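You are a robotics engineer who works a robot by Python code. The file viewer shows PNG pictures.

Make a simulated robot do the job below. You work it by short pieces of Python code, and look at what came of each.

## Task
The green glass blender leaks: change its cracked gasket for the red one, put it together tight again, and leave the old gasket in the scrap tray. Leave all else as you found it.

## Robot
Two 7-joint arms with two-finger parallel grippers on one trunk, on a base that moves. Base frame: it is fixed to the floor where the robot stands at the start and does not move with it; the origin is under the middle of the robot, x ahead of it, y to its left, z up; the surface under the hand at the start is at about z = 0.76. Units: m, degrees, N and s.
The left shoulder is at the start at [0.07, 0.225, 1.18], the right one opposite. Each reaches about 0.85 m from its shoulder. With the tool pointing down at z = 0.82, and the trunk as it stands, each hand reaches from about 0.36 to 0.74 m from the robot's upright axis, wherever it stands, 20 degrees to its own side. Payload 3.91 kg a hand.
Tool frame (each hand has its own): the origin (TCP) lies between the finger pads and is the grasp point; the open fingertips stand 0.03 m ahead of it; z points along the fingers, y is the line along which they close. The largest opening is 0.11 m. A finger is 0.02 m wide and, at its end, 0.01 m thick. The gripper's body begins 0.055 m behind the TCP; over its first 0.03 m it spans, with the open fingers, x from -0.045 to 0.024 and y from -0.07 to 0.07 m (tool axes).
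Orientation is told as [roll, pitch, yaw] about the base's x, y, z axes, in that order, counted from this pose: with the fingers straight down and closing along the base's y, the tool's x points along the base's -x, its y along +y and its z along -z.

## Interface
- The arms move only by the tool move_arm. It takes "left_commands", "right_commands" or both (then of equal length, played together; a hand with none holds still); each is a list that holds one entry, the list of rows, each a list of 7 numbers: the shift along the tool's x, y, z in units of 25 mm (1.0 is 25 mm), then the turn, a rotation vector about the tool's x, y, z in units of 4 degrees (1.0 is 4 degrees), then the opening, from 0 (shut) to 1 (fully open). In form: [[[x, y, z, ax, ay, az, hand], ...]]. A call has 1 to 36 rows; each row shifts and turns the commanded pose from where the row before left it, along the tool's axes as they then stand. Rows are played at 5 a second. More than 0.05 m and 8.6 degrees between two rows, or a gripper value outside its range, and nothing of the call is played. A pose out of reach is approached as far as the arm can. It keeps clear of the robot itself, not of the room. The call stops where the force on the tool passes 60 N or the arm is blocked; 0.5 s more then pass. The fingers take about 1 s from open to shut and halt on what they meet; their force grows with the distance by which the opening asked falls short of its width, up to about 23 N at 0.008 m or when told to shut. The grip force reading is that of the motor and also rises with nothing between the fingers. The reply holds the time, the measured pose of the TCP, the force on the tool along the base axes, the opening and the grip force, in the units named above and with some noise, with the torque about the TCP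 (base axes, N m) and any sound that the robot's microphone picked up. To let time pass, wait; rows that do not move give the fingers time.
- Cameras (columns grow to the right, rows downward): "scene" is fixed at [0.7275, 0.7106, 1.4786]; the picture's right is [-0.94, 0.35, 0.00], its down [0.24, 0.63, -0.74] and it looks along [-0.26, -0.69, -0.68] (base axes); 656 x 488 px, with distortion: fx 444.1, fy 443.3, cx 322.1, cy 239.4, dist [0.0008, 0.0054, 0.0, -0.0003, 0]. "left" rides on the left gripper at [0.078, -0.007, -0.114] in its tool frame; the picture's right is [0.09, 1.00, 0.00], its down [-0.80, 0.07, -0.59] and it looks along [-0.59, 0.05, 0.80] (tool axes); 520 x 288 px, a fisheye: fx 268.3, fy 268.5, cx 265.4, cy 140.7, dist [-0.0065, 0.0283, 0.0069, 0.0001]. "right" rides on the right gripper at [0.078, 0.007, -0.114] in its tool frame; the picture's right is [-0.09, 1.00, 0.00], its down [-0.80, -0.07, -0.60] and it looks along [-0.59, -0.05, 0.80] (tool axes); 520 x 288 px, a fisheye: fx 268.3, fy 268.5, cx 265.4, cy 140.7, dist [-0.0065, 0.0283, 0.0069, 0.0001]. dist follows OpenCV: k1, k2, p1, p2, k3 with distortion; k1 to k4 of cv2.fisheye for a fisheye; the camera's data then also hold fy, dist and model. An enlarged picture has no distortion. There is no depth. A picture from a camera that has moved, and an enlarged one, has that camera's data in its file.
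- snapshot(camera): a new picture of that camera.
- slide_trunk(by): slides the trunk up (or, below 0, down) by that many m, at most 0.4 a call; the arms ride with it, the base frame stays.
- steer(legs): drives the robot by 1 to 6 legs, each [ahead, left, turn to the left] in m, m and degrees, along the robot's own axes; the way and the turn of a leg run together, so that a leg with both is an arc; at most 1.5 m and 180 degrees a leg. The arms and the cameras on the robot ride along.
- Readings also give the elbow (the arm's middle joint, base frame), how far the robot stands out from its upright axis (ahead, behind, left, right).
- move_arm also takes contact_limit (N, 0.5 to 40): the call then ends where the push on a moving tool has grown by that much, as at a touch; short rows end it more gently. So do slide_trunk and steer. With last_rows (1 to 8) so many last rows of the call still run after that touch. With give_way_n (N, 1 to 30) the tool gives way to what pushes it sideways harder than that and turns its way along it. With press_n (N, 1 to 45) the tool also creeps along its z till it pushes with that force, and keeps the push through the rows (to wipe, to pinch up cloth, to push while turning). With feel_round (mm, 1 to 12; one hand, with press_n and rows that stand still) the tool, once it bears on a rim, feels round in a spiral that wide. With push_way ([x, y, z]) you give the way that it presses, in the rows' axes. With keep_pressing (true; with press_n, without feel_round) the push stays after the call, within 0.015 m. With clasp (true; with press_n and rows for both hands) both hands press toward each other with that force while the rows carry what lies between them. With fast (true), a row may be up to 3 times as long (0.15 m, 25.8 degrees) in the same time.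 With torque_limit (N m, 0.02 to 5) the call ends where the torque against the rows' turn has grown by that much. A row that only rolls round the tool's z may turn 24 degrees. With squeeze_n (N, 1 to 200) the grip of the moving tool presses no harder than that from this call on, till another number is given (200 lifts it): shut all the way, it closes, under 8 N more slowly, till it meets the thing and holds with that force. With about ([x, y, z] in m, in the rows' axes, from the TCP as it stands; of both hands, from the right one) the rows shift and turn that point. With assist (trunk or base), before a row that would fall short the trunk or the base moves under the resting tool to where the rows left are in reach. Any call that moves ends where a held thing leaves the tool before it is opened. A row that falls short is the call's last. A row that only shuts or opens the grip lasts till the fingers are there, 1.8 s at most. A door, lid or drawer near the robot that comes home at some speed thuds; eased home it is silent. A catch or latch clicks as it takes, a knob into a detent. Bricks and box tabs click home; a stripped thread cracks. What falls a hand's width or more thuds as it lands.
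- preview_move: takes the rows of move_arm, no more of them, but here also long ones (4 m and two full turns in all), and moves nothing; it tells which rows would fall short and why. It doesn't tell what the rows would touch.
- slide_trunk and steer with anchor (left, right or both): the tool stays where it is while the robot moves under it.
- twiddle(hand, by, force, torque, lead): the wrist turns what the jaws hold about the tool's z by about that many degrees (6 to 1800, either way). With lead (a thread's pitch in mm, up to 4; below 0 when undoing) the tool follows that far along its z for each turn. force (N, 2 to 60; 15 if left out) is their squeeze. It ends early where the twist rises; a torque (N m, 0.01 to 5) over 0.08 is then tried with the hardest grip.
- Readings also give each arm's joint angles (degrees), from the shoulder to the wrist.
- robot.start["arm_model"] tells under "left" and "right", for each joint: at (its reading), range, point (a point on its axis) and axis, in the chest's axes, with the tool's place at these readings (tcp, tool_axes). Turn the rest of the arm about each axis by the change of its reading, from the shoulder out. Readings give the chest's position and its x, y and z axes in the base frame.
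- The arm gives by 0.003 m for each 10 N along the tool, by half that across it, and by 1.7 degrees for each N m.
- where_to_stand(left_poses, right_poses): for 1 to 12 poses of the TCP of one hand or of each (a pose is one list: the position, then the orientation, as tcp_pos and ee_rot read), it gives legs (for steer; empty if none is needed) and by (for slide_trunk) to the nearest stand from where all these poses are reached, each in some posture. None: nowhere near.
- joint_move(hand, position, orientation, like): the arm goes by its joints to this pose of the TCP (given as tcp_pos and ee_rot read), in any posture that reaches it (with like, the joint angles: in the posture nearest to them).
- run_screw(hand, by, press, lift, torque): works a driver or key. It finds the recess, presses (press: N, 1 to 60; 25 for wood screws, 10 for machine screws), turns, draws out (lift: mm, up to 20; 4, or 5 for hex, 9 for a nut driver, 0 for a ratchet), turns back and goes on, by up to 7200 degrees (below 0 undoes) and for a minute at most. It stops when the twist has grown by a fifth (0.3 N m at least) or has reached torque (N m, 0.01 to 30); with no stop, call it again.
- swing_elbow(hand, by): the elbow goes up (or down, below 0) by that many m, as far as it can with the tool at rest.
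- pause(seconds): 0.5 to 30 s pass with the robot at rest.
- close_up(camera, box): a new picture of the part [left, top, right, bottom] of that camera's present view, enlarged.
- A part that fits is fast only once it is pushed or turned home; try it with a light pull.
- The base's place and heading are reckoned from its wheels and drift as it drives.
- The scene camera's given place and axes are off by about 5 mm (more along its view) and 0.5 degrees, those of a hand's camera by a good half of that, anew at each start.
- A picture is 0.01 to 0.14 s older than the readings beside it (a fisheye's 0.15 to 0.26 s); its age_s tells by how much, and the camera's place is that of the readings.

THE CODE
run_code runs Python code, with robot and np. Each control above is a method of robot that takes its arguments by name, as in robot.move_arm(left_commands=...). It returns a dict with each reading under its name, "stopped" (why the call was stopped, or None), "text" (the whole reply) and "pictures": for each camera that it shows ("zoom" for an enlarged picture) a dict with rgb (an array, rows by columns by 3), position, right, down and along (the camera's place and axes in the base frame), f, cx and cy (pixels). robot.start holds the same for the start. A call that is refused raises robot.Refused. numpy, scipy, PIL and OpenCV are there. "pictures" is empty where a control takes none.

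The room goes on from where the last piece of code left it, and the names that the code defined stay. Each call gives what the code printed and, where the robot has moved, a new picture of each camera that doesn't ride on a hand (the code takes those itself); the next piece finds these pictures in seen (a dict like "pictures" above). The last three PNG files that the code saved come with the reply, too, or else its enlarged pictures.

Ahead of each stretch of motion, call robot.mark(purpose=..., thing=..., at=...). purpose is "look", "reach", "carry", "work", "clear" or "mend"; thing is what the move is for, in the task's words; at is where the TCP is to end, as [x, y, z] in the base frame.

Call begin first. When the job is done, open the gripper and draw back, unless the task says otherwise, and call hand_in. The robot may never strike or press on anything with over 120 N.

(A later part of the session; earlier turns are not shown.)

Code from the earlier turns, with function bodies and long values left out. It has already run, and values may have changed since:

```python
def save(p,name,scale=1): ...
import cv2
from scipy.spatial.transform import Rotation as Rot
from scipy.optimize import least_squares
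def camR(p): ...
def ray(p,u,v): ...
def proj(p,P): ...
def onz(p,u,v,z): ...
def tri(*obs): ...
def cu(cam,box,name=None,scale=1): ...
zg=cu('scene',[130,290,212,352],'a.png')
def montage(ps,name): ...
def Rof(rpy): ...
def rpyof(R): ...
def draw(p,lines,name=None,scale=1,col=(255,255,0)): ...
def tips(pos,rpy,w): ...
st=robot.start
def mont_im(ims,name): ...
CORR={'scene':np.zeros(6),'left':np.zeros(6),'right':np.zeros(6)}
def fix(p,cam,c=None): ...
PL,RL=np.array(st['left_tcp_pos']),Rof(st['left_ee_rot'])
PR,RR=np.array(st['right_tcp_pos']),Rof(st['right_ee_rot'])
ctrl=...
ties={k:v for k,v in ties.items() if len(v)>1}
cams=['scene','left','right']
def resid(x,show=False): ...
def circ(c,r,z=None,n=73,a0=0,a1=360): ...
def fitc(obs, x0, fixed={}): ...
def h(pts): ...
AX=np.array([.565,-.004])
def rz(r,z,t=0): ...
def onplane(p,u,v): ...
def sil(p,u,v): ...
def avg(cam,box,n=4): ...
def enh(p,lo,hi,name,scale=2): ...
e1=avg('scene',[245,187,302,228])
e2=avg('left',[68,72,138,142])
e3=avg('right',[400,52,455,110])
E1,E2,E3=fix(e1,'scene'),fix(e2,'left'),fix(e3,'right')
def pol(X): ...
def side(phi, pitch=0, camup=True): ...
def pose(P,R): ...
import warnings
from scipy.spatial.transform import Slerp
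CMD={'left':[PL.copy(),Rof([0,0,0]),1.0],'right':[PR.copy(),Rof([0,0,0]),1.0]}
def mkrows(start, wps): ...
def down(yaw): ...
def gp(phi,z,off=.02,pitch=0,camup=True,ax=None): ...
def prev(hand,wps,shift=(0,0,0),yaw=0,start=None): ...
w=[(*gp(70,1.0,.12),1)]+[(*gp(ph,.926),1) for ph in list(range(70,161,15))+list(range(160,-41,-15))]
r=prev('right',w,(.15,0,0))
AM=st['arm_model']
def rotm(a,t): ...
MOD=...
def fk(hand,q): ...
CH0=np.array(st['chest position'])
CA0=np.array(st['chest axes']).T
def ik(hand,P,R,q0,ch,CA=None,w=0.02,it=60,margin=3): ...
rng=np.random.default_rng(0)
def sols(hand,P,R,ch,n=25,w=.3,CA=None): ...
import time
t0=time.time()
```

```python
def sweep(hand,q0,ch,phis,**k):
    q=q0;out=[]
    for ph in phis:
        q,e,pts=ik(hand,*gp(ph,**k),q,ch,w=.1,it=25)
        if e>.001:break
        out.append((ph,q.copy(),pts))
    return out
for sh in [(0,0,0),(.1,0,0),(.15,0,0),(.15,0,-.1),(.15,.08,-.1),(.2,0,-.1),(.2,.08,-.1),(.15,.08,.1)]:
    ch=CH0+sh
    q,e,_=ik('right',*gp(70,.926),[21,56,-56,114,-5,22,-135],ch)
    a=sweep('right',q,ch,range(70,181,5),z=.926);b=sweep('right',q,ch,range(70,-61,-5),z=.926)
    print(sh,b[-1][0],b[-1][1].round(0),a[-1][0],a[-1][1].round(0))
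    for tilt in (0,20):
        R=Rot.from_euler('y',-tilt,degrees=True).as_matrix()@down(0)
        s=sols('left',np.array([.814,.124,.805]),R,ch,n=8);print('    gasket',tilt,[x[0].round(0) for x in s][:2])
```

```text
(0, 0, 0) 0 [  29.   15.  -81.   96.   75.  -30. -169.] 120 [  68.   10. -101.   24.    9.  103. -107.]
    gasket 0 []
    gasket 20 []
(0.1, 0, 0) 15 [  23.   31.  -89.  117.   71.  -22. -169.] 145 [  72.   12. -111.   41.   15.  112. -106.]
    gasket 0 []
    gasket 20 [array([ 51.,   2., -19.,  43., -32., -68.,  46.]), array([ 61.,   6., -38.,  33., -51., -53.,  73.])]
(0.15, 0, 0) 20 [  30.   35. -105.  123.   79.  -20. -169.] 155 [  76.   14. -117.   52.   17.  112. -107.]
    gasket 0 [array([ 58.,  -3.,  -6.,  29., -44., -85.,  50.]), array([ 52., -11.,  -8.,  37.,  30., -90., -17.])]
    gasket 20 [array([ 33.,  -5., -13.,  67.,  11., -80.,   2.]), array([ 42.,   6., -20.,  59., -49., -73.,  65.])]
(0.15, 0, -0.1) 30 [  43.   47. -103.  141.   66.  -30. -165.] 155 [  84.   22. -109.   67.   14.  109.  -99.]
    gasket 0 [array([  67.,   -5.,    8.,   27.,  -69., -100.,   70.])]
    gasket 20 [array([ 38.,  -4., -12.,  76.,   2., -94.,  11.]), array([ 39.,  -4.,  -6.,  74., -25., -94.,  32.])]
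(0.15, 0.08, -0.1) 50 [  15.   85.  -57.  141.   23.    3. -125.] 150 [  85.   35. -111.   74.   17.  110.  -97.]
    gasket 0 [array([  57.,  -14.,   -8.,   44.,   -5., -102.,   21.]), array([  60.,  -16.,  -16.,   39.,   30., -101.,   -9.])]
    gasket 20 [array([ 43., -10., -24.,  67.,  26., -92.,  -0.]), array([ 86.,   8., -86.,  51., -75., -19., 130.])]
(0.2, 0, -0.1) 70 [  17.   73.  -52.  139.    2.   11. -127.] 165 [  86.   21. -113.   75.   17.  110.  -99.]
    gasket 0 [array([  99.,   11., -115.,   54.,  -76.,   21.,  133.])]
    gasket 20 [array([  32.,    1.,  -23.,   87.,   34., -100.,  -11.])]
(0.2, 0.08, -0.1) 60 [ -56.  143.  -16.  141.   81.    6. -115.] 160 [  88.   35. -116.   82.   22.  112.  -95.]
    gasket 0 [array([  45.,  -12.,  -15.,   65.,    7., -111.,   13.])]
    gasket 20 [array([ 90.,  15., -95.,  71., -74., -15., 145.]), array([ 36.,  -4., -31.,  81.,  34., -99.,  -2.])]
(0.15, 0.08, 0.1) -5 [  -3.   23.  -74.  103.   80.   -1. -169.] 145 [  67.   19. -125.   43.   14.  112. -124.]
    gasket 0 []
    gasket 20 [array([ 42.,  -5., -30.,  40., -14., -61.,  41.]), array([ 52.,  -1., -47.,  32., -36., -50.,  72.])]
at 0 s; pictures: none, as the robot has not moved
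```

```python
for sh in [(.15,0,0),(.15,.05,0),(.15,.05,.1),(.18,.05,.1),(.18,.05,.18)]:
    ch=CH0+sh
    for cu_ in (True,False):
        res=[]
        for q,pts in sols('right',*gp(90,.93,camup=cu_),ch,n=14):
            a=sweep('right',q,ch,range(90,181,5),z=.93,camup=cu_);b=sweep('right',q,ch,range(90,-61,-5),z=.93,camup=cu_)
            if a and b: res.append((a[-1][0]-b[-1][0],b[-1][0],a[-1][0],q.round(0),b[-1][1].round(0),b[-1][2][3]-ch))
        res.sort(key=lambda x:-x[0])
        for x in res[:2]: print(sh,cu_,*x)
```

```text
(0.15, 0, 0) True 135 20 155 [  51.   58.  -85.  107.   -3.   41. -128.] [  32.   35. -107.  123.   81.  -21. -169.] [ 0.198 -0.38  -0.22 ]
(0.15, 0, 0) True 135 20 155 [  35.   56.  -64.  107.  -19.   40. -135.] [  32.   35. -107.  123.   81.  -21. -169.] [ 0.198 -0.38  -0.22 ]
(0.15, 0, 0) False 180 -25 155 [ 20.  47. -41. 105. -40.  37.  34.] [-23. -20. -56. 100.  70.  25. -21.] [-0.034 -0.108 -0.259]
(0.15, 0, 0) False 180 -25 155 [  64.   58. -103.  107.    9.   41.   59.] [-23. -20. -56. 100.  70.  25. -21.] [-0.034 -0.108 -0.259]
(0.15, 0.05, 0) True 130 20 150 [  37.   63.  -68.  107.  -15.   48. -133.] [   9.   47.  -82.  130.   62.  -11. -168.] [ 0.103 -0.431 -0.215]
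(0.15, 0.05, 0) True 130 20 150 [  56.   65.  -93.  107.    2.   48. -125.] [  10.   47.  -82.  130.   63.  -11. -167.] [ 0.105 -0.431 -0.215]
(0.15, 0.05, 0) False 185 -35 150 [ 44.  64. -77. 107.  -8.  48.  50.] [-20. -20. -54. 100.  79.  25. -18.] [-0.017 -0.107 -0.264]
(0.15, 0.05, 0) False 185 -35 150 [ 18.  54. -38. 105. -40.  44.  34.] [-20. -20. -54. 100.  79.  25. -18.] [-0.017 -0.107 -0.264]
(0.15, 0.05, 0.1) True 145 0 145 [  50.   55.  -98.   91.    8.   54. -130.] [   0.   23.  -79.  102.   79.   -3. -169.] [ 0.071 -0.325 -0.283]
(0.15, 0.05, 0.1) False 175 -30 145 [ 22.  48. -51.  88. -41.  49.  20.] [-23. -19. -44.  87.  70.  29.  -3.] [-0.029 -0.115 -0.264]
(0.15, 0.05, 0.1) False 175 -30 145 [ 47.  55. -94.  91.   4.  54.  47.] [-23. -19. -44.  87.  70.  29.  -3.] [-0.029 -0.115 -0.264]
(0.18, 0.05, 0.1) True 150 5 155 [  40.   58.  -88.   96.   -2.   52. -139.] [  -4.   28.  -79.  107.   75.    2. -169.] [ 0.048 -0.349 -0.273]
(0.18, 0.05, 0.1) True 150 5 155 [  49.   58. -100.   96.    8.   52. -133.] [  -4.   28.  -79.  107.   75.    2. -169.] [ 0.048 -0.349 -0.273]
(0.18, 0.05, 0.1) False 190 -35 155 [ 33.  57. -77.  96. -11.  52.  35.] [-22. -20. -48.  84.  81.  30.   2.] [-0.027 -0.108 -0.261]
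(0.18, 0.05, 0.1) False 190 -35 155 [ 17.  51. -50.  94. -38.  48.  20.] [-22. -20. -48.  84.  81.  30.   2.] [-0.027 -0.108 -0.261]
(0.18, 0.05, 0.18) True 170 -30 140 [  45.   46. -108.   78.   23.   57. -128.] [ -18.  -20.  -42.   66.   80.   32. -163.] [-0.007 -0.112 -0.269]
(0.18, 0.05, 0.18) True 145 -15 130 [ 13.  31. -33.  66. -73.  41. 167.] [-38. -20. -24.  88.  28.  42. 168.] [-0.091 -0.114 -0.232]
(0.18, 0.05, 0.18) False 170 -30 140 [ 25.  45. -68.  77. -29.  57.  17.] [-19. -20. -42.  66.  79.  33.  16.] [-0.009 -0.11  -0.268]
(0.18, 0.05, 0.18) False 170 -30 140 [ 35.  48. -87.  79.  -4.  58.  33.] [-19. -20. -42.  66.  79.  33.  16.] [-0.009 -0.11  -0.268]
at 0 s; pictures: none, as the robot has not moved
```

```python
def lerp(a,b,n):
    sl=Slerp([0,1],Rot.from_matrix([a[1],b[1]]))
    return [(np.array(a[0])+(np.array(b[0])-np.array(a[0]))*t,sl(t).as_matrix(),a[2]+(b[2]-a[2])*t) for t in np.arange(1,n+1)/n]
SH=np.array([.18,.05,.1])
def polar(r,az,z,ax=None):
    ax=AX if ax is None else ax
    return np.array([ax[0]+r*np.cos(np.radians(az)),ax[1]+r*np.sin(np.radians(az)),z])
qL=np.array(st['left_joint angles']);qR=np.array(st['right_joint angles'])
for dz in(.1,0):
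  sh=np.array([.18,.05,dz])
  for ph,pt,cup in[(-60,40,False),(-60,40,True),(-75,45,False),(-90,45,False)]:
    R=side(ph,pt,cup);tip=polar(.068,119,.868);P=tip-.03*R[:,2]
    r=prev('left',[(P-.05*R[:,2],R,0),(P,R,0)],sh)
    print(dz,ph,pt,cup,r['text'][:230]);print('    ',[x[0].round(0) for x in sols('left',P,R,CH0+sh,n=8)][:3])
for dz in(0,-.05,-.1):
  sh=np.array([.18,.05,dz])
  for nm,P,R in[('hub',[.565,-.004,.945],down(74)),('hub',[.565,-.004,.945],down(-106)),('hub',[.565,-.004,.945],down(-16)),('red',[.814,.124,.805],down(0)),('red',[.814,.124,.805],down(-45)),('red',[.814,.124,.805],down(60)),('tray',[.61,.37,.81],down(0))]:
    print(dz,nm,rpyof(R).round(),prev('left',[(np.array(P)+[0,0,.06],R,.5),(np.array(P),R,.5)],sh)['text'][:200])
```

```text
0.1 -60 40 False every row is in reach
     [array([  0.,  51., -48., 125., -22., -26.,  36.]), array([-19.,  32., -22., 124., -40., -31.,  22.]), array([ 28.,  59., -80., 125.,  -9., -24.,  46.])]
0.1 -60 40 True left hand would fall short: row 1, 2 (row 1: joint 5, 7 at its end (1 is at the shoulder); short by 0.226 m and 100.0 degrees; another posture of the arm reaches the last pose; with assist the robot looks for a place from which th
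     [array([   7.,   54.,  -55.,  125.,  -18.,  -26., -141.]), array([  22.,   58.,  -73.,  125.,  -11.,  -25., -136.]), array([  37.,   59.,  -90.,  125.,   -5.,  -24., -132.])]
0.1 -75 45 False every row is in reach
     [array([ 19.,  52., -56., 120., -40., -19.,  43.]), array([ 34.,  56., -74., 121., -32., -16.,  48.])]
0.1 -90 45 False every row is in reach
     [array([ 41.,  53., -74., 114., -43.,  -4.,  41.])]
0 -60 40 False left hand would fall short: row 1 (row 1: joint 4 at its end (1 is at the shoulder); short by 0.054 m and 18.0 degrees; another posture of the arm reaches the last pose; with assist the robot looks for a place from which the rows 
     [array([  9.,  54., -40., 139., -40., -32.,  59.]), array([ 23.,  61., -56., 139., -32., -30.,  63.])]
0 -60 40 True left hand would fall short: row 1, 2 (row 1: joint 5, 7 at its end (1 is at the shoulder); short by 0.184 m and 101.0 degrees; another posture of the arm reaches the last pose; with assist the robot looks for a place from which th
     [array([  33.,   63.,  -66.,  139.,  -28.,  -30., -115.]), array([  47.,   65.,  -82.,  139.,  -23.,  -29., -113.]), array([  11.,   56.,  -43.,  139.,  -39.,  -32., -121.])]
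0 -75 45 False every row is in reach
     [array([ 54.,  61., -77., 134., -41., -14.,  68.]), array([ -16.,  -17.,  -22.,  132.,   63., -109., -119.]), array([ 37.,  58., -58., 133., -50., -16.,  65.])]
0 -90 45 False every row is in reach
     [array([ 59.,  58., -77., 126., -48.,   0.,  58.]), array([-62., 140.,  32., 128.,  -3.,   7.,  76.])]
0 hub [ 0.  0. 74.] left hand would fall short: row 1, 2 (row 1: joint 5, 7 at its end (1 is at the shoulder); short by 0.196 m and 59.0 degrees; another posture of the arm reaches the last pose; with assist the robot lo
0 hub [   0.    0. -106.] every row is in reach
0 hub [  0.   0. -16.] every row is in reach
0 red [0. 0. 0.] every row is in reach
0 red [  0.   0. -45.] every row is in reach
0 red [ 0.  0. 60.] left hand would fall short: row 1, 2 (row 1: joint 5, 7 at its end (1 is at the shoulder); short by 0.088 m and 25.0 degrees; another posture of the arm reaches the last pose; with assist the robot lo
0 tray [0. 0. 0.] every row is in reach
-0.05 hub [ 0.  0. 74.] left hand would fall short: row 1, 2 (row 1: joint 5, 7 at its end (1 is at the shoulder); short by 0.199 m and 59.0 degrees; another posture of the arm reaches the last pose; with assist the robot lo
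-0.05 hub [   0.    0. -106.] every row is in reach
-0.05 hub [  0.   0. -16.] every row is in reach
-0.05 red [0. 0. 0.] every row is in reach
-0.05 red [  0.   0. -45.] every row is in reach
-0.05 red [ 0.  0. 60.] left hand would fall short: row 1, 2 (row 1: joint 5, 7 at its end (1 is at the shoulder); short by 0.078 m and 26.0 degrees; another posture of the arm reaches the last pose; with assist the robot lo
-0.05 tray [0. 0. 0.] every row is in reach
-0.1 hub [ 0.  0. 74.] left hand would fall short: row 1, 2 (row 1: joint 5, 7 at its end (1 is at the shoulder); short by 0.209 m and 59.0 degrees; another posture of the arm reaches the last pose; with assist the robot lo
-0.1 hub [   0.    0. -106.] every row is in reach
-0.1 hub [  0.   0. -16.] every row is in reach
-0.1 red [0. 0. 0.] every row is in reach
-0.1 red [  0.   0. -45.] every row is in reach
-0.1 red [ 0.  0. 60.] left hand would fall short: row 1, 2 (row 1: joint 5, 7 at its end (1 is at the shoulder); short by 0.072 m and 28.0 degrees; another posture of the arm reaches the last pose; with assist the robot lo
-0.1 tray [0. 0. 0.] every row is in reach
at 0 s; pictures: scene
```

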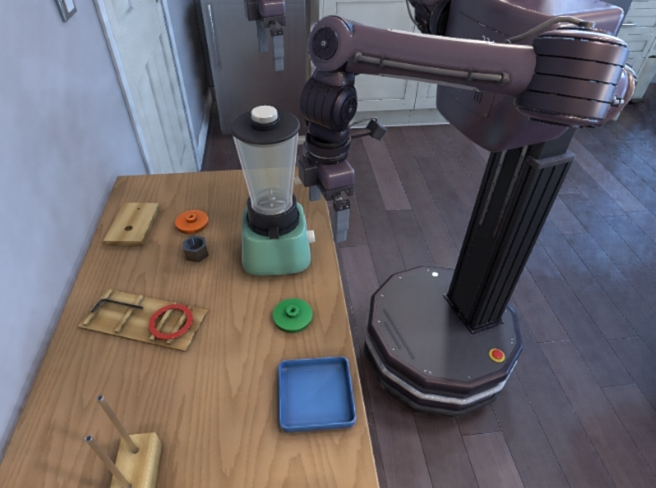

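```python
for sh in [(.18,.05,.1),(.18,.05,.05),(.18,.03,.1)]:
  sh=np.array(sh)
  for cup in (False,True):
    P0=PR+sh
    if cup:
        w=[(P0+[-.03,-.02,-.05],down(120),1),(gp(70,1.05,.17)[0],side(70,45,False)@Rot.from_euler('z',-120,degrees=True).as_matrix(),1),(*gp(70,.95,.12),1)]
    else: w=[(gp(70,1.0,.12)[0],side(70,0,False),1)]
    z=.926 if cup else .99
    n0=len(w);phs=[70,55,40,30,20,10,0,-10,0,20,40,60,80,100,120,130,140,145,150,155]
    w+=[(*gp(ph,z,camup=cup),1) for ph in phs]
    print(sh,cup,n0,prev('right',w,sh)['text'][:400])
```

```text
[0.18 0.05 0.1 ] False 1 right hand would fall short: row 9 (row 9: the arm would meet the robot's body; short by 0.002 m and 5.0 degrees; another posture of the arm reaches the last pose; with assist the robot looks for a place from which the rows are in reach)
[0.18 0.05 0.1 ] True 3 every row is in reach
[0.18 0.05 0.05] False 1 every row is in reach
[0.18 0.05 0.05] True 3 right hand would fall short: row 10, 11, 12 (row 10: joint 5, 7 at its end (1 is at the shoulder); short by 0.004 m and 7.0 degrees; another posture of the arm reaches the last pose; with assist the robot looks for a place from which the rows are in reach)
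[0.18 0.03 0.1 ] False 1 every row is in reach
[0.18 0.03 0.1 ] True 3 right hand would fall short: row 11 (row 11: joint 5, 7 at its end (1 is at the shoulder); short by 0.003 m and 5.0 degrees; another posture of the arm reaches the last pose; with assist the robot looks for a place from which the rows are in reach)
at 0 s; pictures: scene
```

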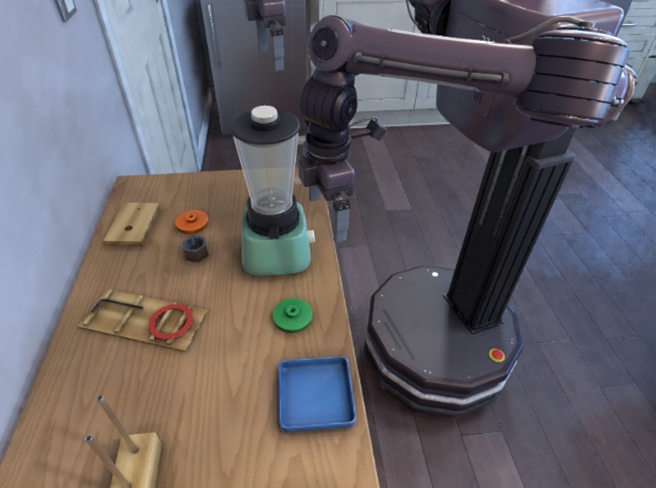

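```python
for sh in [(.18,.05,.06),(.2,.05,.06),(.2,.05,.08),(.2,.05,.1),(.21,.06,.1)]:
    sh=np.array(sh);P0=PR+sh
    w=[(P0+[-.03,-.02,-.05],down(120),1),(gp(70,1.05,.17)[0],side(70,45,False)@Rot.from_euler('z',-120,degrees=True).as_matrix(),1),(*gp(70,.95,.12),1)]
    phs=[70,55,40,30,20,15,10,5,0,20,40,60,80,100,120,130,140,145,150,155,160]
    w+=[(*gp(ph,.926),1) for ph in phs]
    print(sh,prev('right',w,sh)['text'][:130])
    w=[(np.array(P),down(y),.5) for P,y in [([.565,-.004,1.0],-16),([.565,-.004,.945],-16),([.62,.08,1.0],-16),([.69,.14,.81],-16),([.61,.37,.86],-16),([.61,.37,.80],-16),([.814,.124,.86],-16),([.814,.124,.80],-16),([.69,.14,.83],-16),([.565,-.004,1.0],-16)]]
    print('    ',prev('left',w,sh)['text'][:160])
```

```text
[0.18 0.05 0.06] right hand would fall short: row 12 (row 12: joint 5, 7 at its end (1 is at the shoulder); short by 0.003 m and 5.0 degrees; anoth
     every row is in reach
[0.2  0.05 0.06] right hand would fall short: row 2, 3, 12 (row 2: joint 4, 5 at its end (1 is at the shoulder); short by 0.033 m and 13.0 degrees;
     every row is in reach
[0.2  0.05 0.08] every row is in reach
     every row is in reach
[0.2  0.05 0.1 ] every row is in reach
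     every row is in reach
[0.21 0.06 0.1 ] every row is in reach
     every row is in reach
at 0 s; pictures: scene
```

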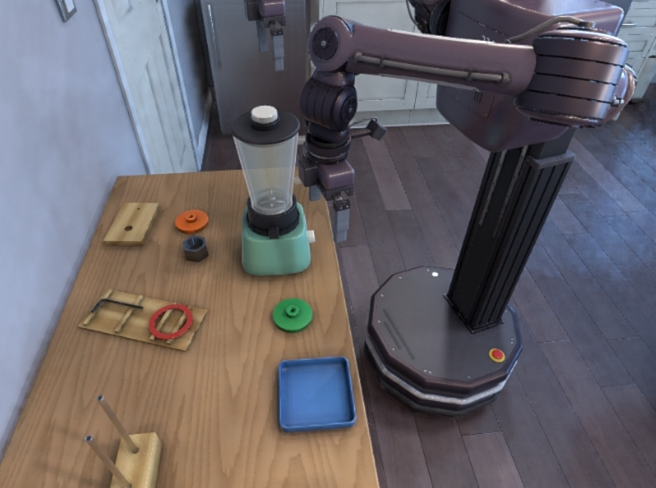

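```python
def show(r,hands=('left','right')):
    print('t',r['time'],'stopped:',r['stopped'])
    for h_ in hands:
        print(h_,np.round(r[h_+'_tcp_pos'],4).tolist(),r[h_+'_ee_rot'],'F',r[h_+'_wrist_force'],'T',r[h_+'_ft_torque'],'w',r[h_+'_gripper_width'],'g',r[h_+'_grip_force'],'q',r[h_+'_joint angles'])
    for l in r['text'].split('\n'):
        if not l.startswith(('time','left_','right_','trunk','robot x','stands','chest')): print('  >',l)
robot.mark(purpose='reach',thing='blender jar',at=[.683,-.203,1.238])
r=robot.slide_trunk(by=.1);show(r)
r=robot.steer(legs=[[.2,.05,0]]);print(r['text']);last=r
```

```text
t 1.8 stopped: None
left [0.5065, 0.1583, 1.107] [0.1, 0.3, 0.0] F [0.2, 0.0, 0.0] T [0.01, -0.04, 0.05] w 0.1099 g 0.0 q [116.6, 33.0, -109.4, 94.9, -83.9, 21.5, 149.2]
right [0.4831, -0.2538, 1.2391] [0.0, 0.1, 0.0] F [-0.1, 0.6, -0.3] T [-0.02, 0.02, 0.01] w 0.1101 g 0.0 q [-28.8, 146.2, 42.4, 96.1, -81.3, 46.1, 134.6]
time: 4.4
left_tcp_pos: [0.7109, 0.2085, 1.1089]
left_ee_rot: [0.0, 0.3, -0.1]
left_wrist_force: [0.0, -0.2, -0.5]
left_ft_torque: [0.02, -0.01, -0.01]
left_gripper_width: 0.1099
left_grip_force: 0.0
left_joint angles: [116.7, 33.0, -109.4, 94.9, -84.0, 21.6, 149.2]
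left_elbow: [0.5114, 0.4237, 1.3916]
right_tcp_pos: [0.6867, -0.2023, 1.2389]
right_ee_rot: [0.0, 0.1, -0.1]
right_wrist_force: [-0.1, 0.3, -0.5]
right_ft_torque: [0.03, -0.01, 0.0]
right_gripper_width: 0.1101
right_grip_force: 0.1
right_joint angles: [-28.6, 146.2, 42.5, 96.1, -81.4, 46.2, 134.6]
right_elbow: [0.4099, -0.3281, 1.4987]
trunk travel left (down, up): [-0.774, 0.166]
robot x, y, heading: [0.2048, 0.0511, 0.0]
stands out: [0.558, 0.265, 0.448, 0.462]
chest position: [0.211, 0.0499, 1.2784]
chest axes: [[1.0, -0.001, -0.0048], [0.001, 1.0, 0.0001], [0.0048, -0.0001, 1.0]]
at 4 s; pictures: scene
```

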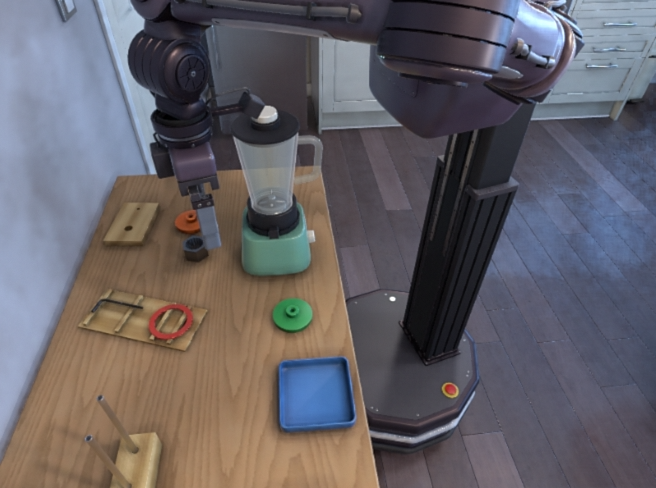

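```python
L1=robot.snapshot(camera='left')['pictures']['left'];R1=robot.snapshot(camera='right')['pictures']['right']
marks=[[.565,-.004,.9237],[.5646,-.004,1.1144],[.5853,.1834,.7828],[.7299,-.1795,.7814],[.7615,-.0802,.7927],[.5279,.3203,.7808],[.5592,.4314,.777]]
ml=[np.array([m]) for m in marks]+[circ([.8143,.1235],.0415,.777)]
draw(fix(L1,'left'),ml,'a.png',2);draw(fix(R1,'right'),ml,'b.png',2)
zfl2=cu('scene',[160,185,260,260]);draw(fix(zfl2,'scene'),tips(last['left_tcp_pos'],last['left_ee_rot'],.11),'c.png',2)
```

```text
at 4 s; pictures: a.png, b.png, c.png
```

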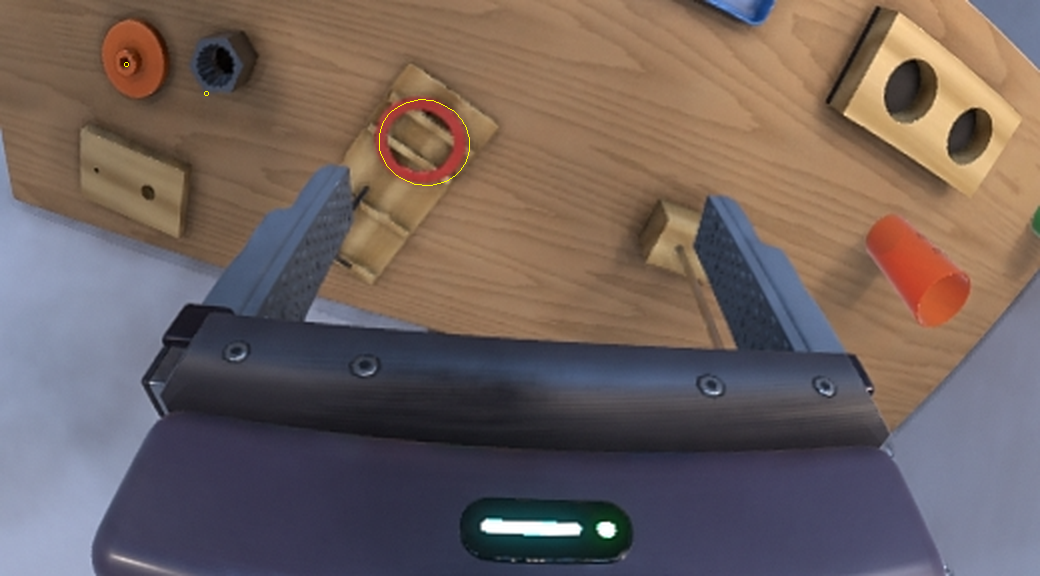

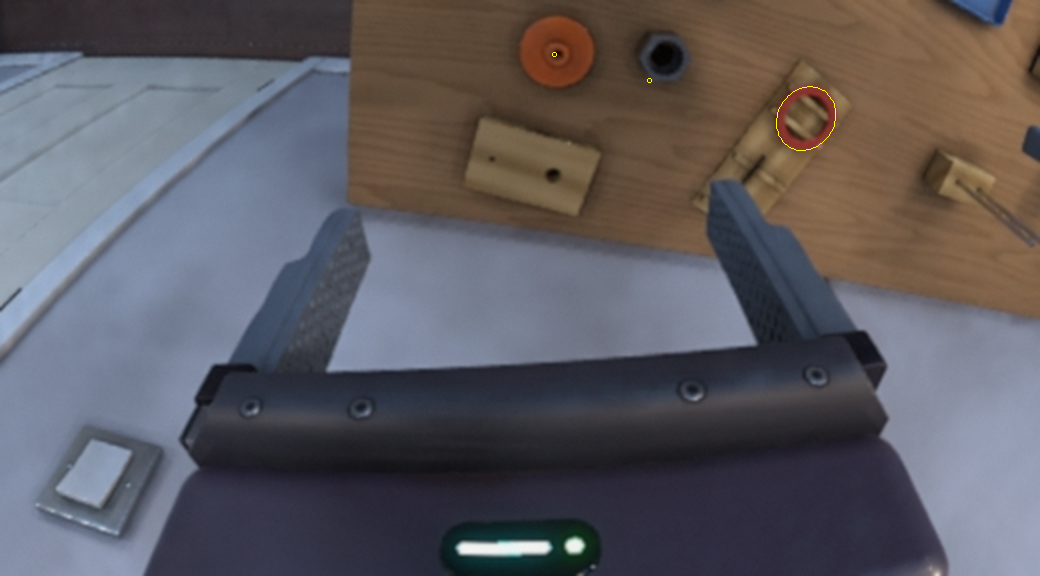

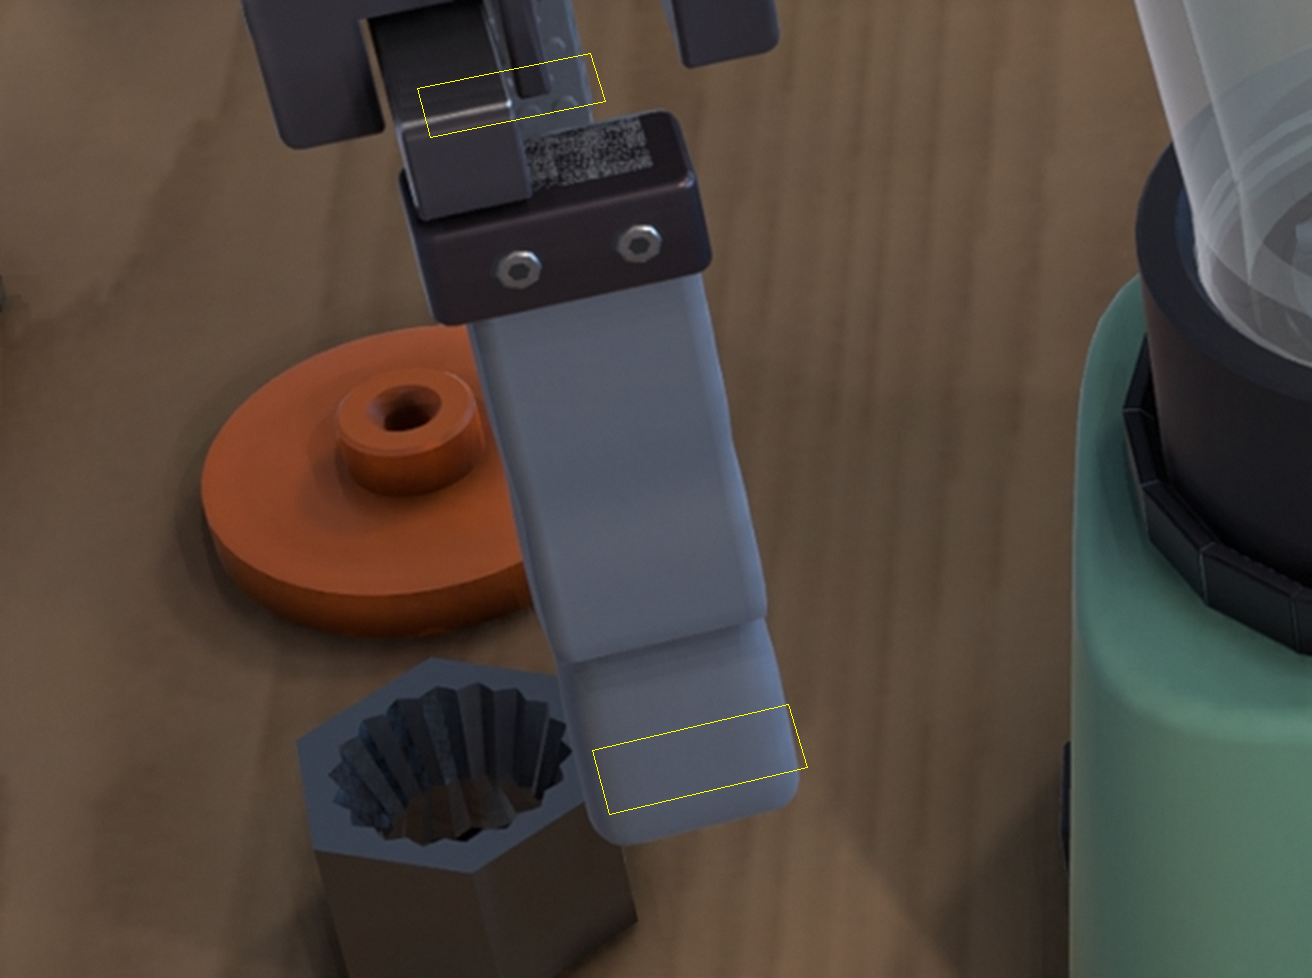

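```python
g1=cu('left',[165,25,255,110]);g2=cu('right',[365,22,435,92]);montage([g1,g2],'a.png')
o1=cu('left',[45,0,135,60]);o2=cu('right',[255,0,350,55]);montage([o1,o2],'b.png')
zpg=cu('scene',[70,385,170,460]);p2=cu('right',[455,65,520,130]);montage([zpg,p2],'c.png')
st1=last
```

```text
at 4 s; pictures: a.png, b.png, c.png
```

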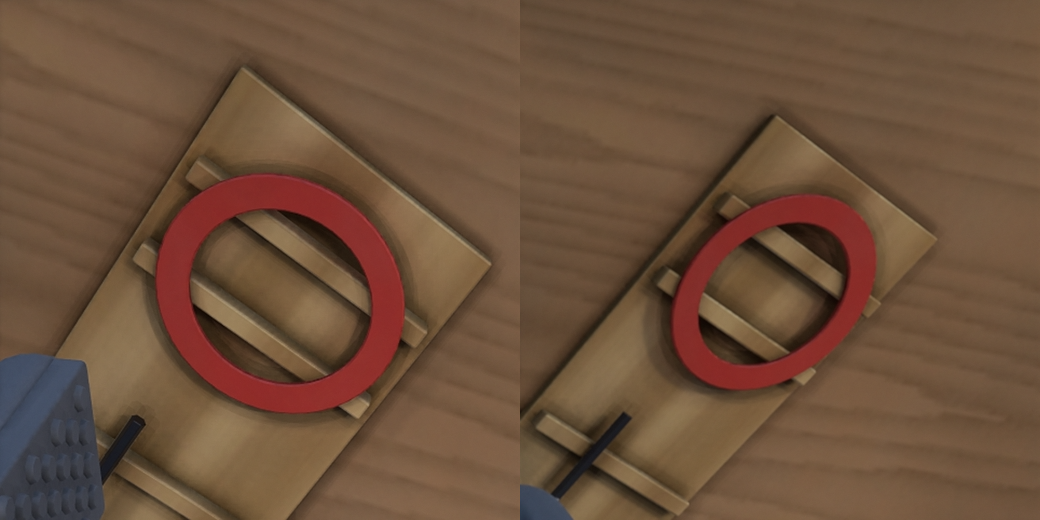

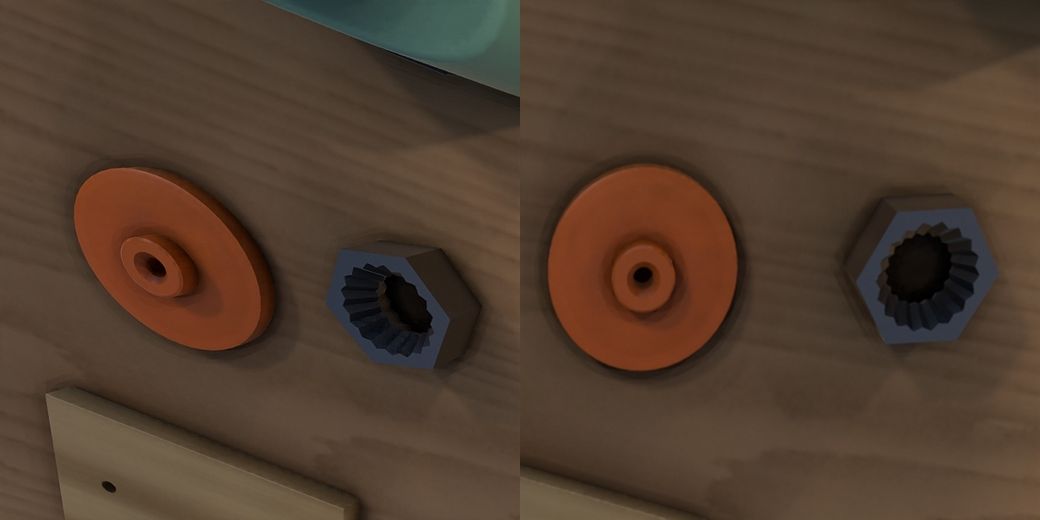

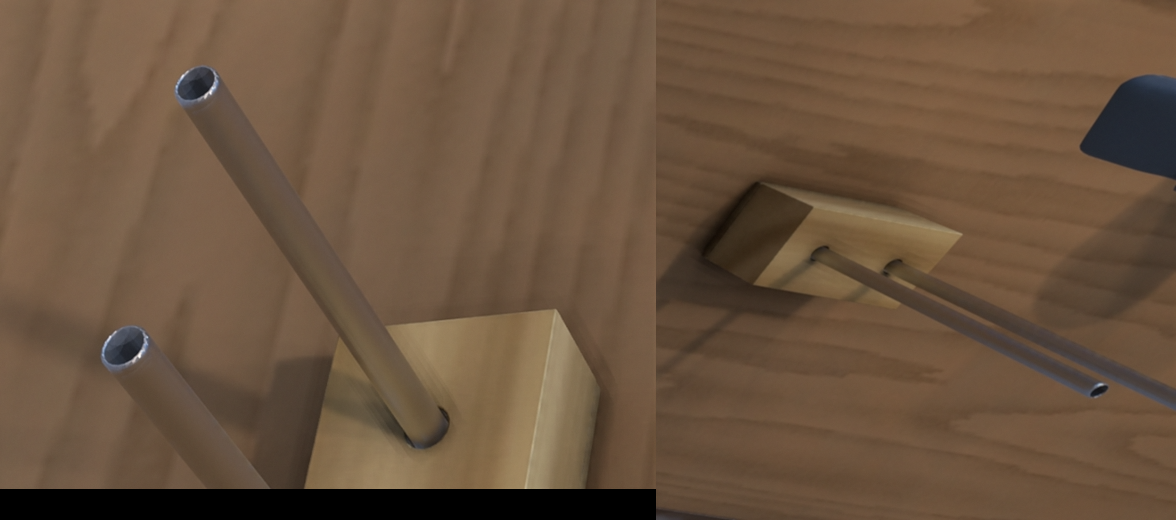

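```python
PL1,RL1=np.array(st1['left_tcp_pos']),Rof(st1['left_ee_rot'])
# epoch 0 = before the drive, 1 = after
CT=[(c,p,u,v,P,R,y,sg,0) for c,p,u,v,P,R,y,sg in ctrl]+[('scene',zfl2,352,414,PL1,RL1,.063,.001,1)]
TI={k:[(c,p,u,v,0) for c,p,u,v in v_] for k,v_ in ties.items()}
TI['hub']=[('scene',e1,611/2,243/2,0),('left',e2,245,351.5,0),('right',e3,280,324,0)]
TI['orange']+=[('left',o1,151,264,1),('right',o2,641-520,279,1)]
TI['nut']+=[('left',o1,364,363,1),('right',o2,888-520,344,1)]
TI['rack1']=[('scene',zg,611,156,0),('left',g1,245,68,1),('right',g2,777-520,117,1)]
TI['rack2']=[('scene',zg,436,478,0),('left',g1,489,264,1),('right',g2,936-520,239,1)]
TI['key']=[('scene',zg,107,139,0),('left',g1,139,419,1),('right',g2,627-520,414,1)]
TI['peg']=[('scene',zpg,197,84,0),('right',p2,1100-656,390,1)]
TI['pegblk']=[('scene',zpg,555,310,0),('right',p2,812-656,207,1)]
TI['b1']=[('scene',e1,617/2,434/2,0),('right',e3,762/2,678/2,0),('left',e2,800/2,775/2,0)]
DR=np.zeros(3)
def drift(p,d):
    Rz=rotm(np.array([0,0,1.]),d[2]);q=dict(p);c=np.array([.2,.05,0])
    q['position']=Rz@(np.array(p['position'])-c)+c+[d[0],d[1],0]
    for k in('right','down','along'): q[k]=Rz@np.array(p[k])
    return q
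def fx2(p,c,ep,C,d):
    q=fix(p,c,C[c]);return drift(q,d) if (c=='scene' or ep==0) else q
def resid2(x,show=False):
    C={c:x[6*i:6*i+6] for i,c in enumerate(cams)};tz=x[18];d=x[19:22];r=[(tz-.03)/.001,d[0]/.004,d[1]/.004,d[2]/.005]
    for c in cams:
        s=1 if c=='scene' else .6
        r+=list(C[c][:3]/np.radians(.4*s))+list(C[c][3:]/(np.array([.004,.004,.007])*s))
    for c,p,u,v,P,R,y,sg,ep in CT:
        q=fx2(p,c,ep,C,d) if ep==1 else fix(p,c,C[c])
        o,dd=ray(q,u,v);X=P+R@np.array([0,y,tz]);e=np.cross(X-o,dd);r+=list(e/sg)
        if show: print(c,np.linalg.norm(e).round(4),end='; ')
    for k,obs in TI.items():
        oo=[(fx2(p,c,ep,C,d),u,v) for c,p,u,v,ep in obs];X,e=tri(*oo)
        for q in oo:
            o,dd=ray(*q);r+=list(np.cross(X-o,dd)/.0007)
        if show: print('\n',k,X.round(4).tolist(),e,end='')
    return np.array(r)
def bundle():
    global DR,sol2
    sol2=least_squares(resid2,np.r_[np.concatenate([CORR[c] for c in cams]),.03,DR],x_scale=.001,loss='soft_l1');resid2(sol2.x,True);print()
    for i,c in enumerate(cams): CORR[c]=sol2.x[6*i:6*i+6];print(c,np.degrees(CORR[c][:3]),CORR[c][3:]*1000)
    DR=sol2.x[19:22];print(sol2.x[18],DR[:2]*1000,np.degrees(DR[2]))
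def F(p,c,ep=1): return fx2(p,c,ep,CORR,DR)
bundle()
```

```text
scene 0.0014; scene 0.0007; scene 0.0006; scene 0.0017; left 0.0004; left 0.0001; right 0.0006; right 0.0005; scene 0.0039; 
 hub [0.5642, -0.0031, 0.9231] [0.0009, 0.001, 0.0006]
 cap [0.5626, -0.0042, 1.115] [0.0002, 0.0002]
 green [0.5851, 0.1847, 0.7814] [0.0004, 0.0008, 0.0007]
 orange [0.7308, -0.1786, 0.7796] [0.0013, 0.001, 0.0008, 0.0014, 0.0011]
 tray1 [0.5274, 0.3225, 0.7806] [0.0001, 0.0001]
 tray2 [0.5586, 0.4341, 0.7773] [0.0002, 0.0002]
 nut [0.762, -0.0795, 0.7939] [0.0011, 0.0018, 0.0024, 0.0023]
 rack1 [0.7445, 0.1124, 0.7655] [0.0001, 0.0001, 0.0001]
 rack2 [0.8004, 0.193, 0.7647] [0.0007, 0.0012, 0.0007]
 key [0.864, 0.071, 0.7764] [0.0002, 0.0004, 0.0002]
 peg [0.8883, 0.3727, 0.966] [0.0, 0.0]
 pegblk [0.8593, 0.355, 0.8051] [0.0001, 0.0001]
 b1 [0.5707, 0.022, 0.9218] [0.0007, 0.0005, 0.0008]
scene [-0.501  0.328 -0.129] [  2.433  -1.142 -15.164]
left [-0.279  0.364 -0.026] [ 0.957 -1.913  0.29 ]
right [-0.082  0.126 -0.137] [-0.233 -2.021 -3.962]
0.029931910197886786 [-1.55   0.511] 0.019336256588478328
at 4 s; pictures: none, as the robot has not moved
```

```python
from scipy.interpolate import PchipInterpolator, CubicSpline
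AX=np.array([.564,-.0035])
def boxpts(x,y,z,s=.006):
    g=np.meshgrid(*[np.linspace(a,b,max(2,int((b-a)/s)+1)) for a,b in(x,y,z)],indexing='ij');P=np.stack([k.ravel() for k in g],1)
    m=np.zeros(len(P),bool)
    for i,(a,b) in enumerate((x,y,z)): m|=np.isclose(P[:,i],a)|np.isclose(P[:,i],b)
    return P[m]
_body=np.r_[boxpts((-.045,.024),(-.058,.058),(-.085,-.055)),boxpts((-.05,.033),(-.058,.058),(-.125,-.085),.01),boxpts((-.04,.04),(-.04,.04),(-.24,-.125),.015)]
_cam=boxpts((.066,.105),(-.025,.025),(-.145,-.103),.008)
def handpts(g):
    w=.055*g;f=np.r_[boxpts((-.01,.01),(w,w+.01),(.005,.03),.004),boxpts((-.012,.012),(w,w+.016),(-.045,.005),.005),boxpts((-.015,.015),(w,w+.02),(-.06,-.045))]
    return {'fing':np.r_[f,f*[1,-1,1]],'body':_body,'cam':_cam}
def seg(P,a,b):
    t=np.clip((P-a)@(b-a)/((b-a)@(b-a)),0,1);return np.linalg.norm(P-a-t[:,None]*(b-a),axis=1)
def cyl(r,z,R,z0,z1):
    a=r-R;b=np.maximum(z0-z,z-z1);return np.minimum(np.maximum(a,b),0)+np.hypot(np.maximum(a,0),np.maximum(b,0))
def obst(P,th=163.5,dz=0,jax=None,jar=True):
    out={};jax=AX if jax is None else jax
    r=np.linalg.norm(P[:,:2]-AX,axis=1);z=P[:,2]
    out['collar']=np.minimum(cyl(r,z,.052,.868,.913),cyl(r,z,.064,.868,.888))
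    a=np.radians(164.5);u=(P[:,:2]-AX)@np.array([[np.cos(a),-np.sin(a)],[np.sin(a),np.cos(a)]]);q=np.c_[np.abs(u)-.076,z-.868]
    out['base']=np.linalg.norm(np.maximum(q,0),axis=1)+np.minimum(q.max(1),0);out['table']=z-.76
    if jar:
        r=np.linalg.norm(P[:,:2]-jax,axis=1);zz=z-dz
        out['jar']=np.minimum.reduce([cyl(r,zz,.0425+.112*np.clip(zz-.915,0,.17),.899,1.083),cyl(r,zz,.063,1.082,1.09),cyl(r,zz,.026,1.09,1.115)])
        hp=[polar(a_,th,b_+dz,jax) for a_,b_ in[(.045,.961),(.083,.965),(.095,.979),(.099,1.04),(.088,1.053),(.056,1.053)]]
        out['handle']=np.minimum.reduce([seg(P,hp[i],hp[i+1]) for i in range(5)])-.0095
    return out
def clear(wps,**k):
    best={}
    for i,(P,R,g) in enumerate(wps):
        kk={a:(b[i] if isinstance(b,list) else b) for a,b in k.items()}
        for n,pts in handpts(g).items():
            for o,d in obst(pts@R.T+P,**kk).items():
                if d.min()<best.get((n,o),(.025,))[0]: best[(n,o)]=(round(float(d.min()),4),i)
    return best
def resample(fn,t0=0,t1=1,dp=.04,da=8.2,ease=True):
    # fn(t)->(P,R,g); equal-effort rows, eased at both ends
    ts=np.linspace(t0,t1,300);W=[fn(t) for t in ts]
    c=[max(np.linalg.norm(b[0]-a[0])/dp,np.degrees(np.linalg.norm(cv2.Rodrigues(a[1].T@b[1])[0]))/da,1e-6) for a,b in zip(W,W[1:])]
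    s=np.r_[0,np.cumsum(c)];n=int(np.ceil(s[-1]+(1 if ease else 0)-1e-6));wt=np.ones(n)
    if ease and n>2: wt[0]=wt[-1]=.5
    u=np.cumsum(wt)/wt.sum()*s[-1]
    return [fn(np.interp(x,s,ts)) for x in u]
def Rz(a): return rotm(np.array([0,0,1.]),np.radians(a))
def sync(r):
    for h_ in('left','right'): CMD[h_]=[np.array(r[h_+'_tcp_pos']),Rof(r[h_+'_ee_rot']),CMD[h_][2]]
sync(last)
P0=CMD['right'][0]
key=np.array([[*P0,0,90,0],[.635,-.24,1.20,45,78,40],[.55,-.245,1.10,70,45,105],[.485,-.185,.995,62,14,160],[*gp(45,.932,.125)[0],45,0,180]])
sp=PchipInterpolator(np.linspace(0,1,len(key)),key)
def fn(t):
    k=sp(t);return k[:3],side(k[3],k[4],False)@Rz(-k[5]),1.0
w1=resample(fn,dp=.045,da=8.5);print(len(w1),clear(w1))
w2=resample(lambda t:(*gp(45-25*t,.932-.006*min(1,2*t),.125-.105*t),1.),dp=.02);print(len(w2),clear(w2))
print(prev('right',w1)['text'])
print(prev('right',w1[::2]+w2[1::2]+[(*gp(p_,.926),1) for p_ in range(20,161,20)])['text'])
```

```text
33 {}
7 {('fing', 'collar'): (0.0042, 5), ('fing', 'handle'): (0.0152, 6), ('fing', 'jar'): (0.0102, 6), ('body', 'base'): (0.008, 6), ('body', 'collar'): (0.0111, 6), ('body', 'handle'): (0.0078, 6)}
every row is in reach
every row is in reach
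at 4 s; pictures: scene
```

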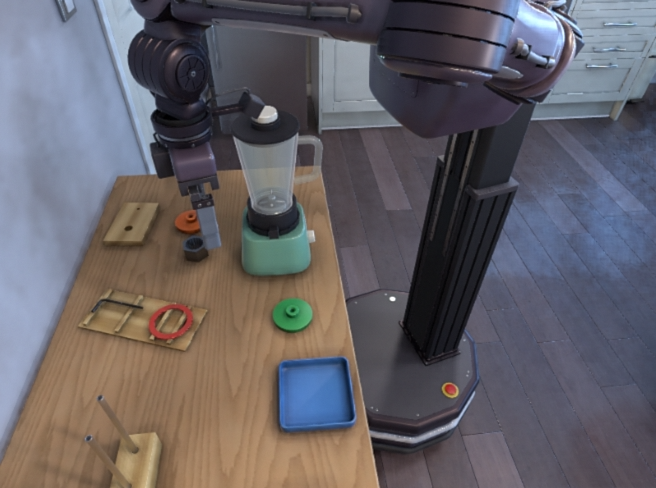

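```python
def go(hand,wps,quiet=False,**k):
    global last
    assert len(wps)<=36
    r=robot.move_arm(**{hand+'_commands':[mkrows(CMD[hand],wps)]},**k);last=r
    P,R=np.array(r[hand+'_tcp_pos']),Rof(r[hand+'_ee_rot'])
    CMD[hand]=[np.array(wps[-1][0],float),wps[-1][1],wps[-1][2]]
    if not quiet:
        show(r,(hand,));print('  err mm',((P-CMD[hand][0])*1000).round(1),'deg',np.degrees(Rot.from_matrix(R@CMD[hand][1].T).as_rotvec()).round(2))
    if r['stopped']: CMD[hand]=[P,R,wps[-1][2]]
    return r
def mark(p,t,at): robot.mark(purpose=p,thing=t,at=[float(v) for v in at])
mark('reach','blender jar',w2[-1][0])
r=go('right',w1);print(r['pictures'].keys())
R2=robot.snapshot(camera='right')['pictures']['right']
def model(th=163.5,dz=0):
    hp=np.array([polar(a_,th,b_+dz) for a_,b_ in[(.045,.961),(.083,.965),(.095,.979),(.099,1.04),(.088,1.053),(.056,1.053)]])
    return [circ(AX,.0516,.913),circ(AX,.063,1.087+dz),hp,np.array([[*AX,.9232]])]
draw(F(R2,'right'),model(),'a.png',2)
```

```text
t 11.5 stopped: None
right [0.4758, -0.0933, 0.9337] [-60.8, 89.8, 163.9] F [-0.1, 0.2, 0.2] T [0.0, 0.0, -0.02] w 0.1101 g 0.1 q [22.7, 71.1, -115.8, 119.4, 62.5, 25.3, -143.7]
  > right joints allow a turn about the tool's z of: [320.0, -30.0]
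  err mm [ 0.2 -1.4  1.7] deg [ 0.05  0.19 -0.3 ]
dict_keys([])
at 11 s; pictures: scene, a.png
```

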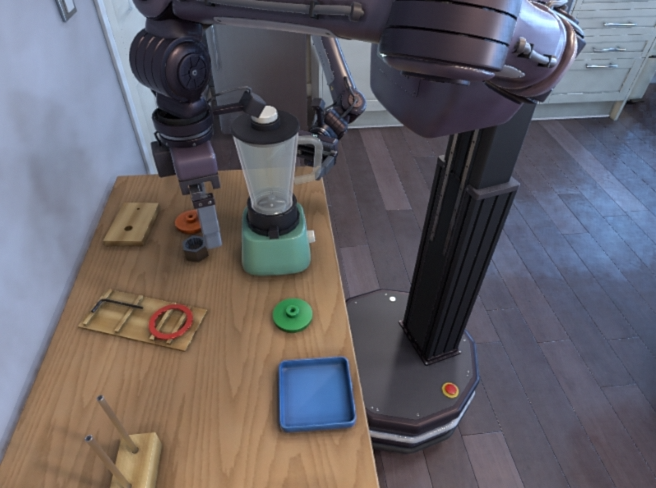

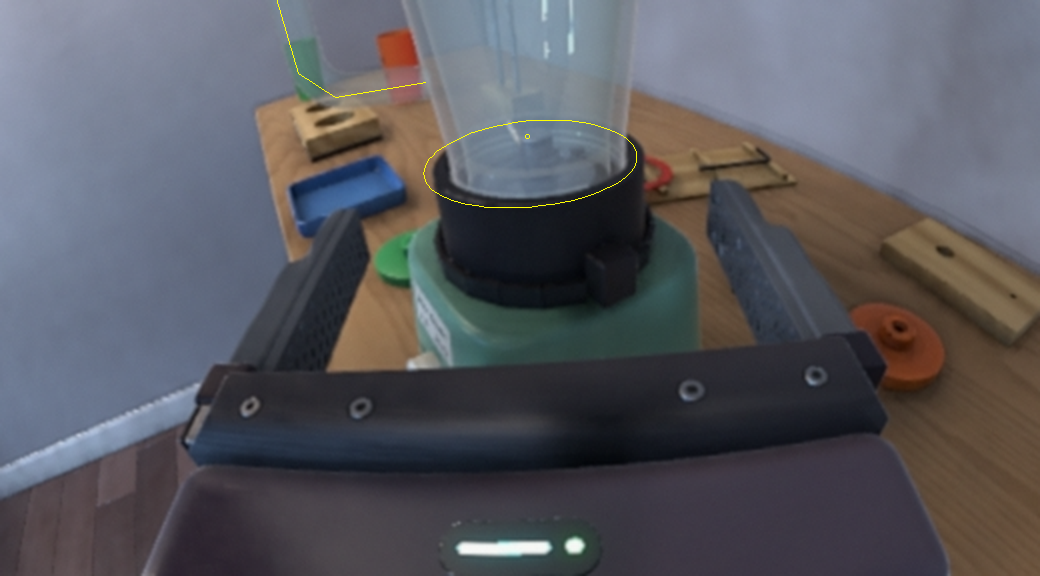

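```python
st2=last
k1=cu('right',[205,35,335,165]);draw(F(k1,'right'),model(),'a.png',2)
k2=cu('scene',[270,125,352,205]);draw(F(k2,'scene'),tips(st2['right_tcp_pos'],st2['right_ee_rot'],.11),'b.png',2)
k3=cu('right',[415,135,485,205]);k4=cu('right',[135,65,215,145]);montage([k3,k4],'c.png')
print(tri((F(k1,'right'),0,0),(F(k2,'scene'),0,0))[1], st2['chest position'],st2['robot x, y, heading'])
q=np.array(st2['right_joint angles']);p,R,_,_=fk('right',q);CA=np.array(st2['chest axes']).T
print('fk',CA@p+st2['chest position'],st2['right_tcp_pos'])
```

```text
[0.0536, 0.0536] [0.2088, 0.0499, 1.2778] [0.2047, 0.0511, 0.0]
fk [ 0.472 -0.094  0.934] [0.4758, -0.0933, 0.9337]
at 11 s; pictures: a.png, b.png, c.png
```

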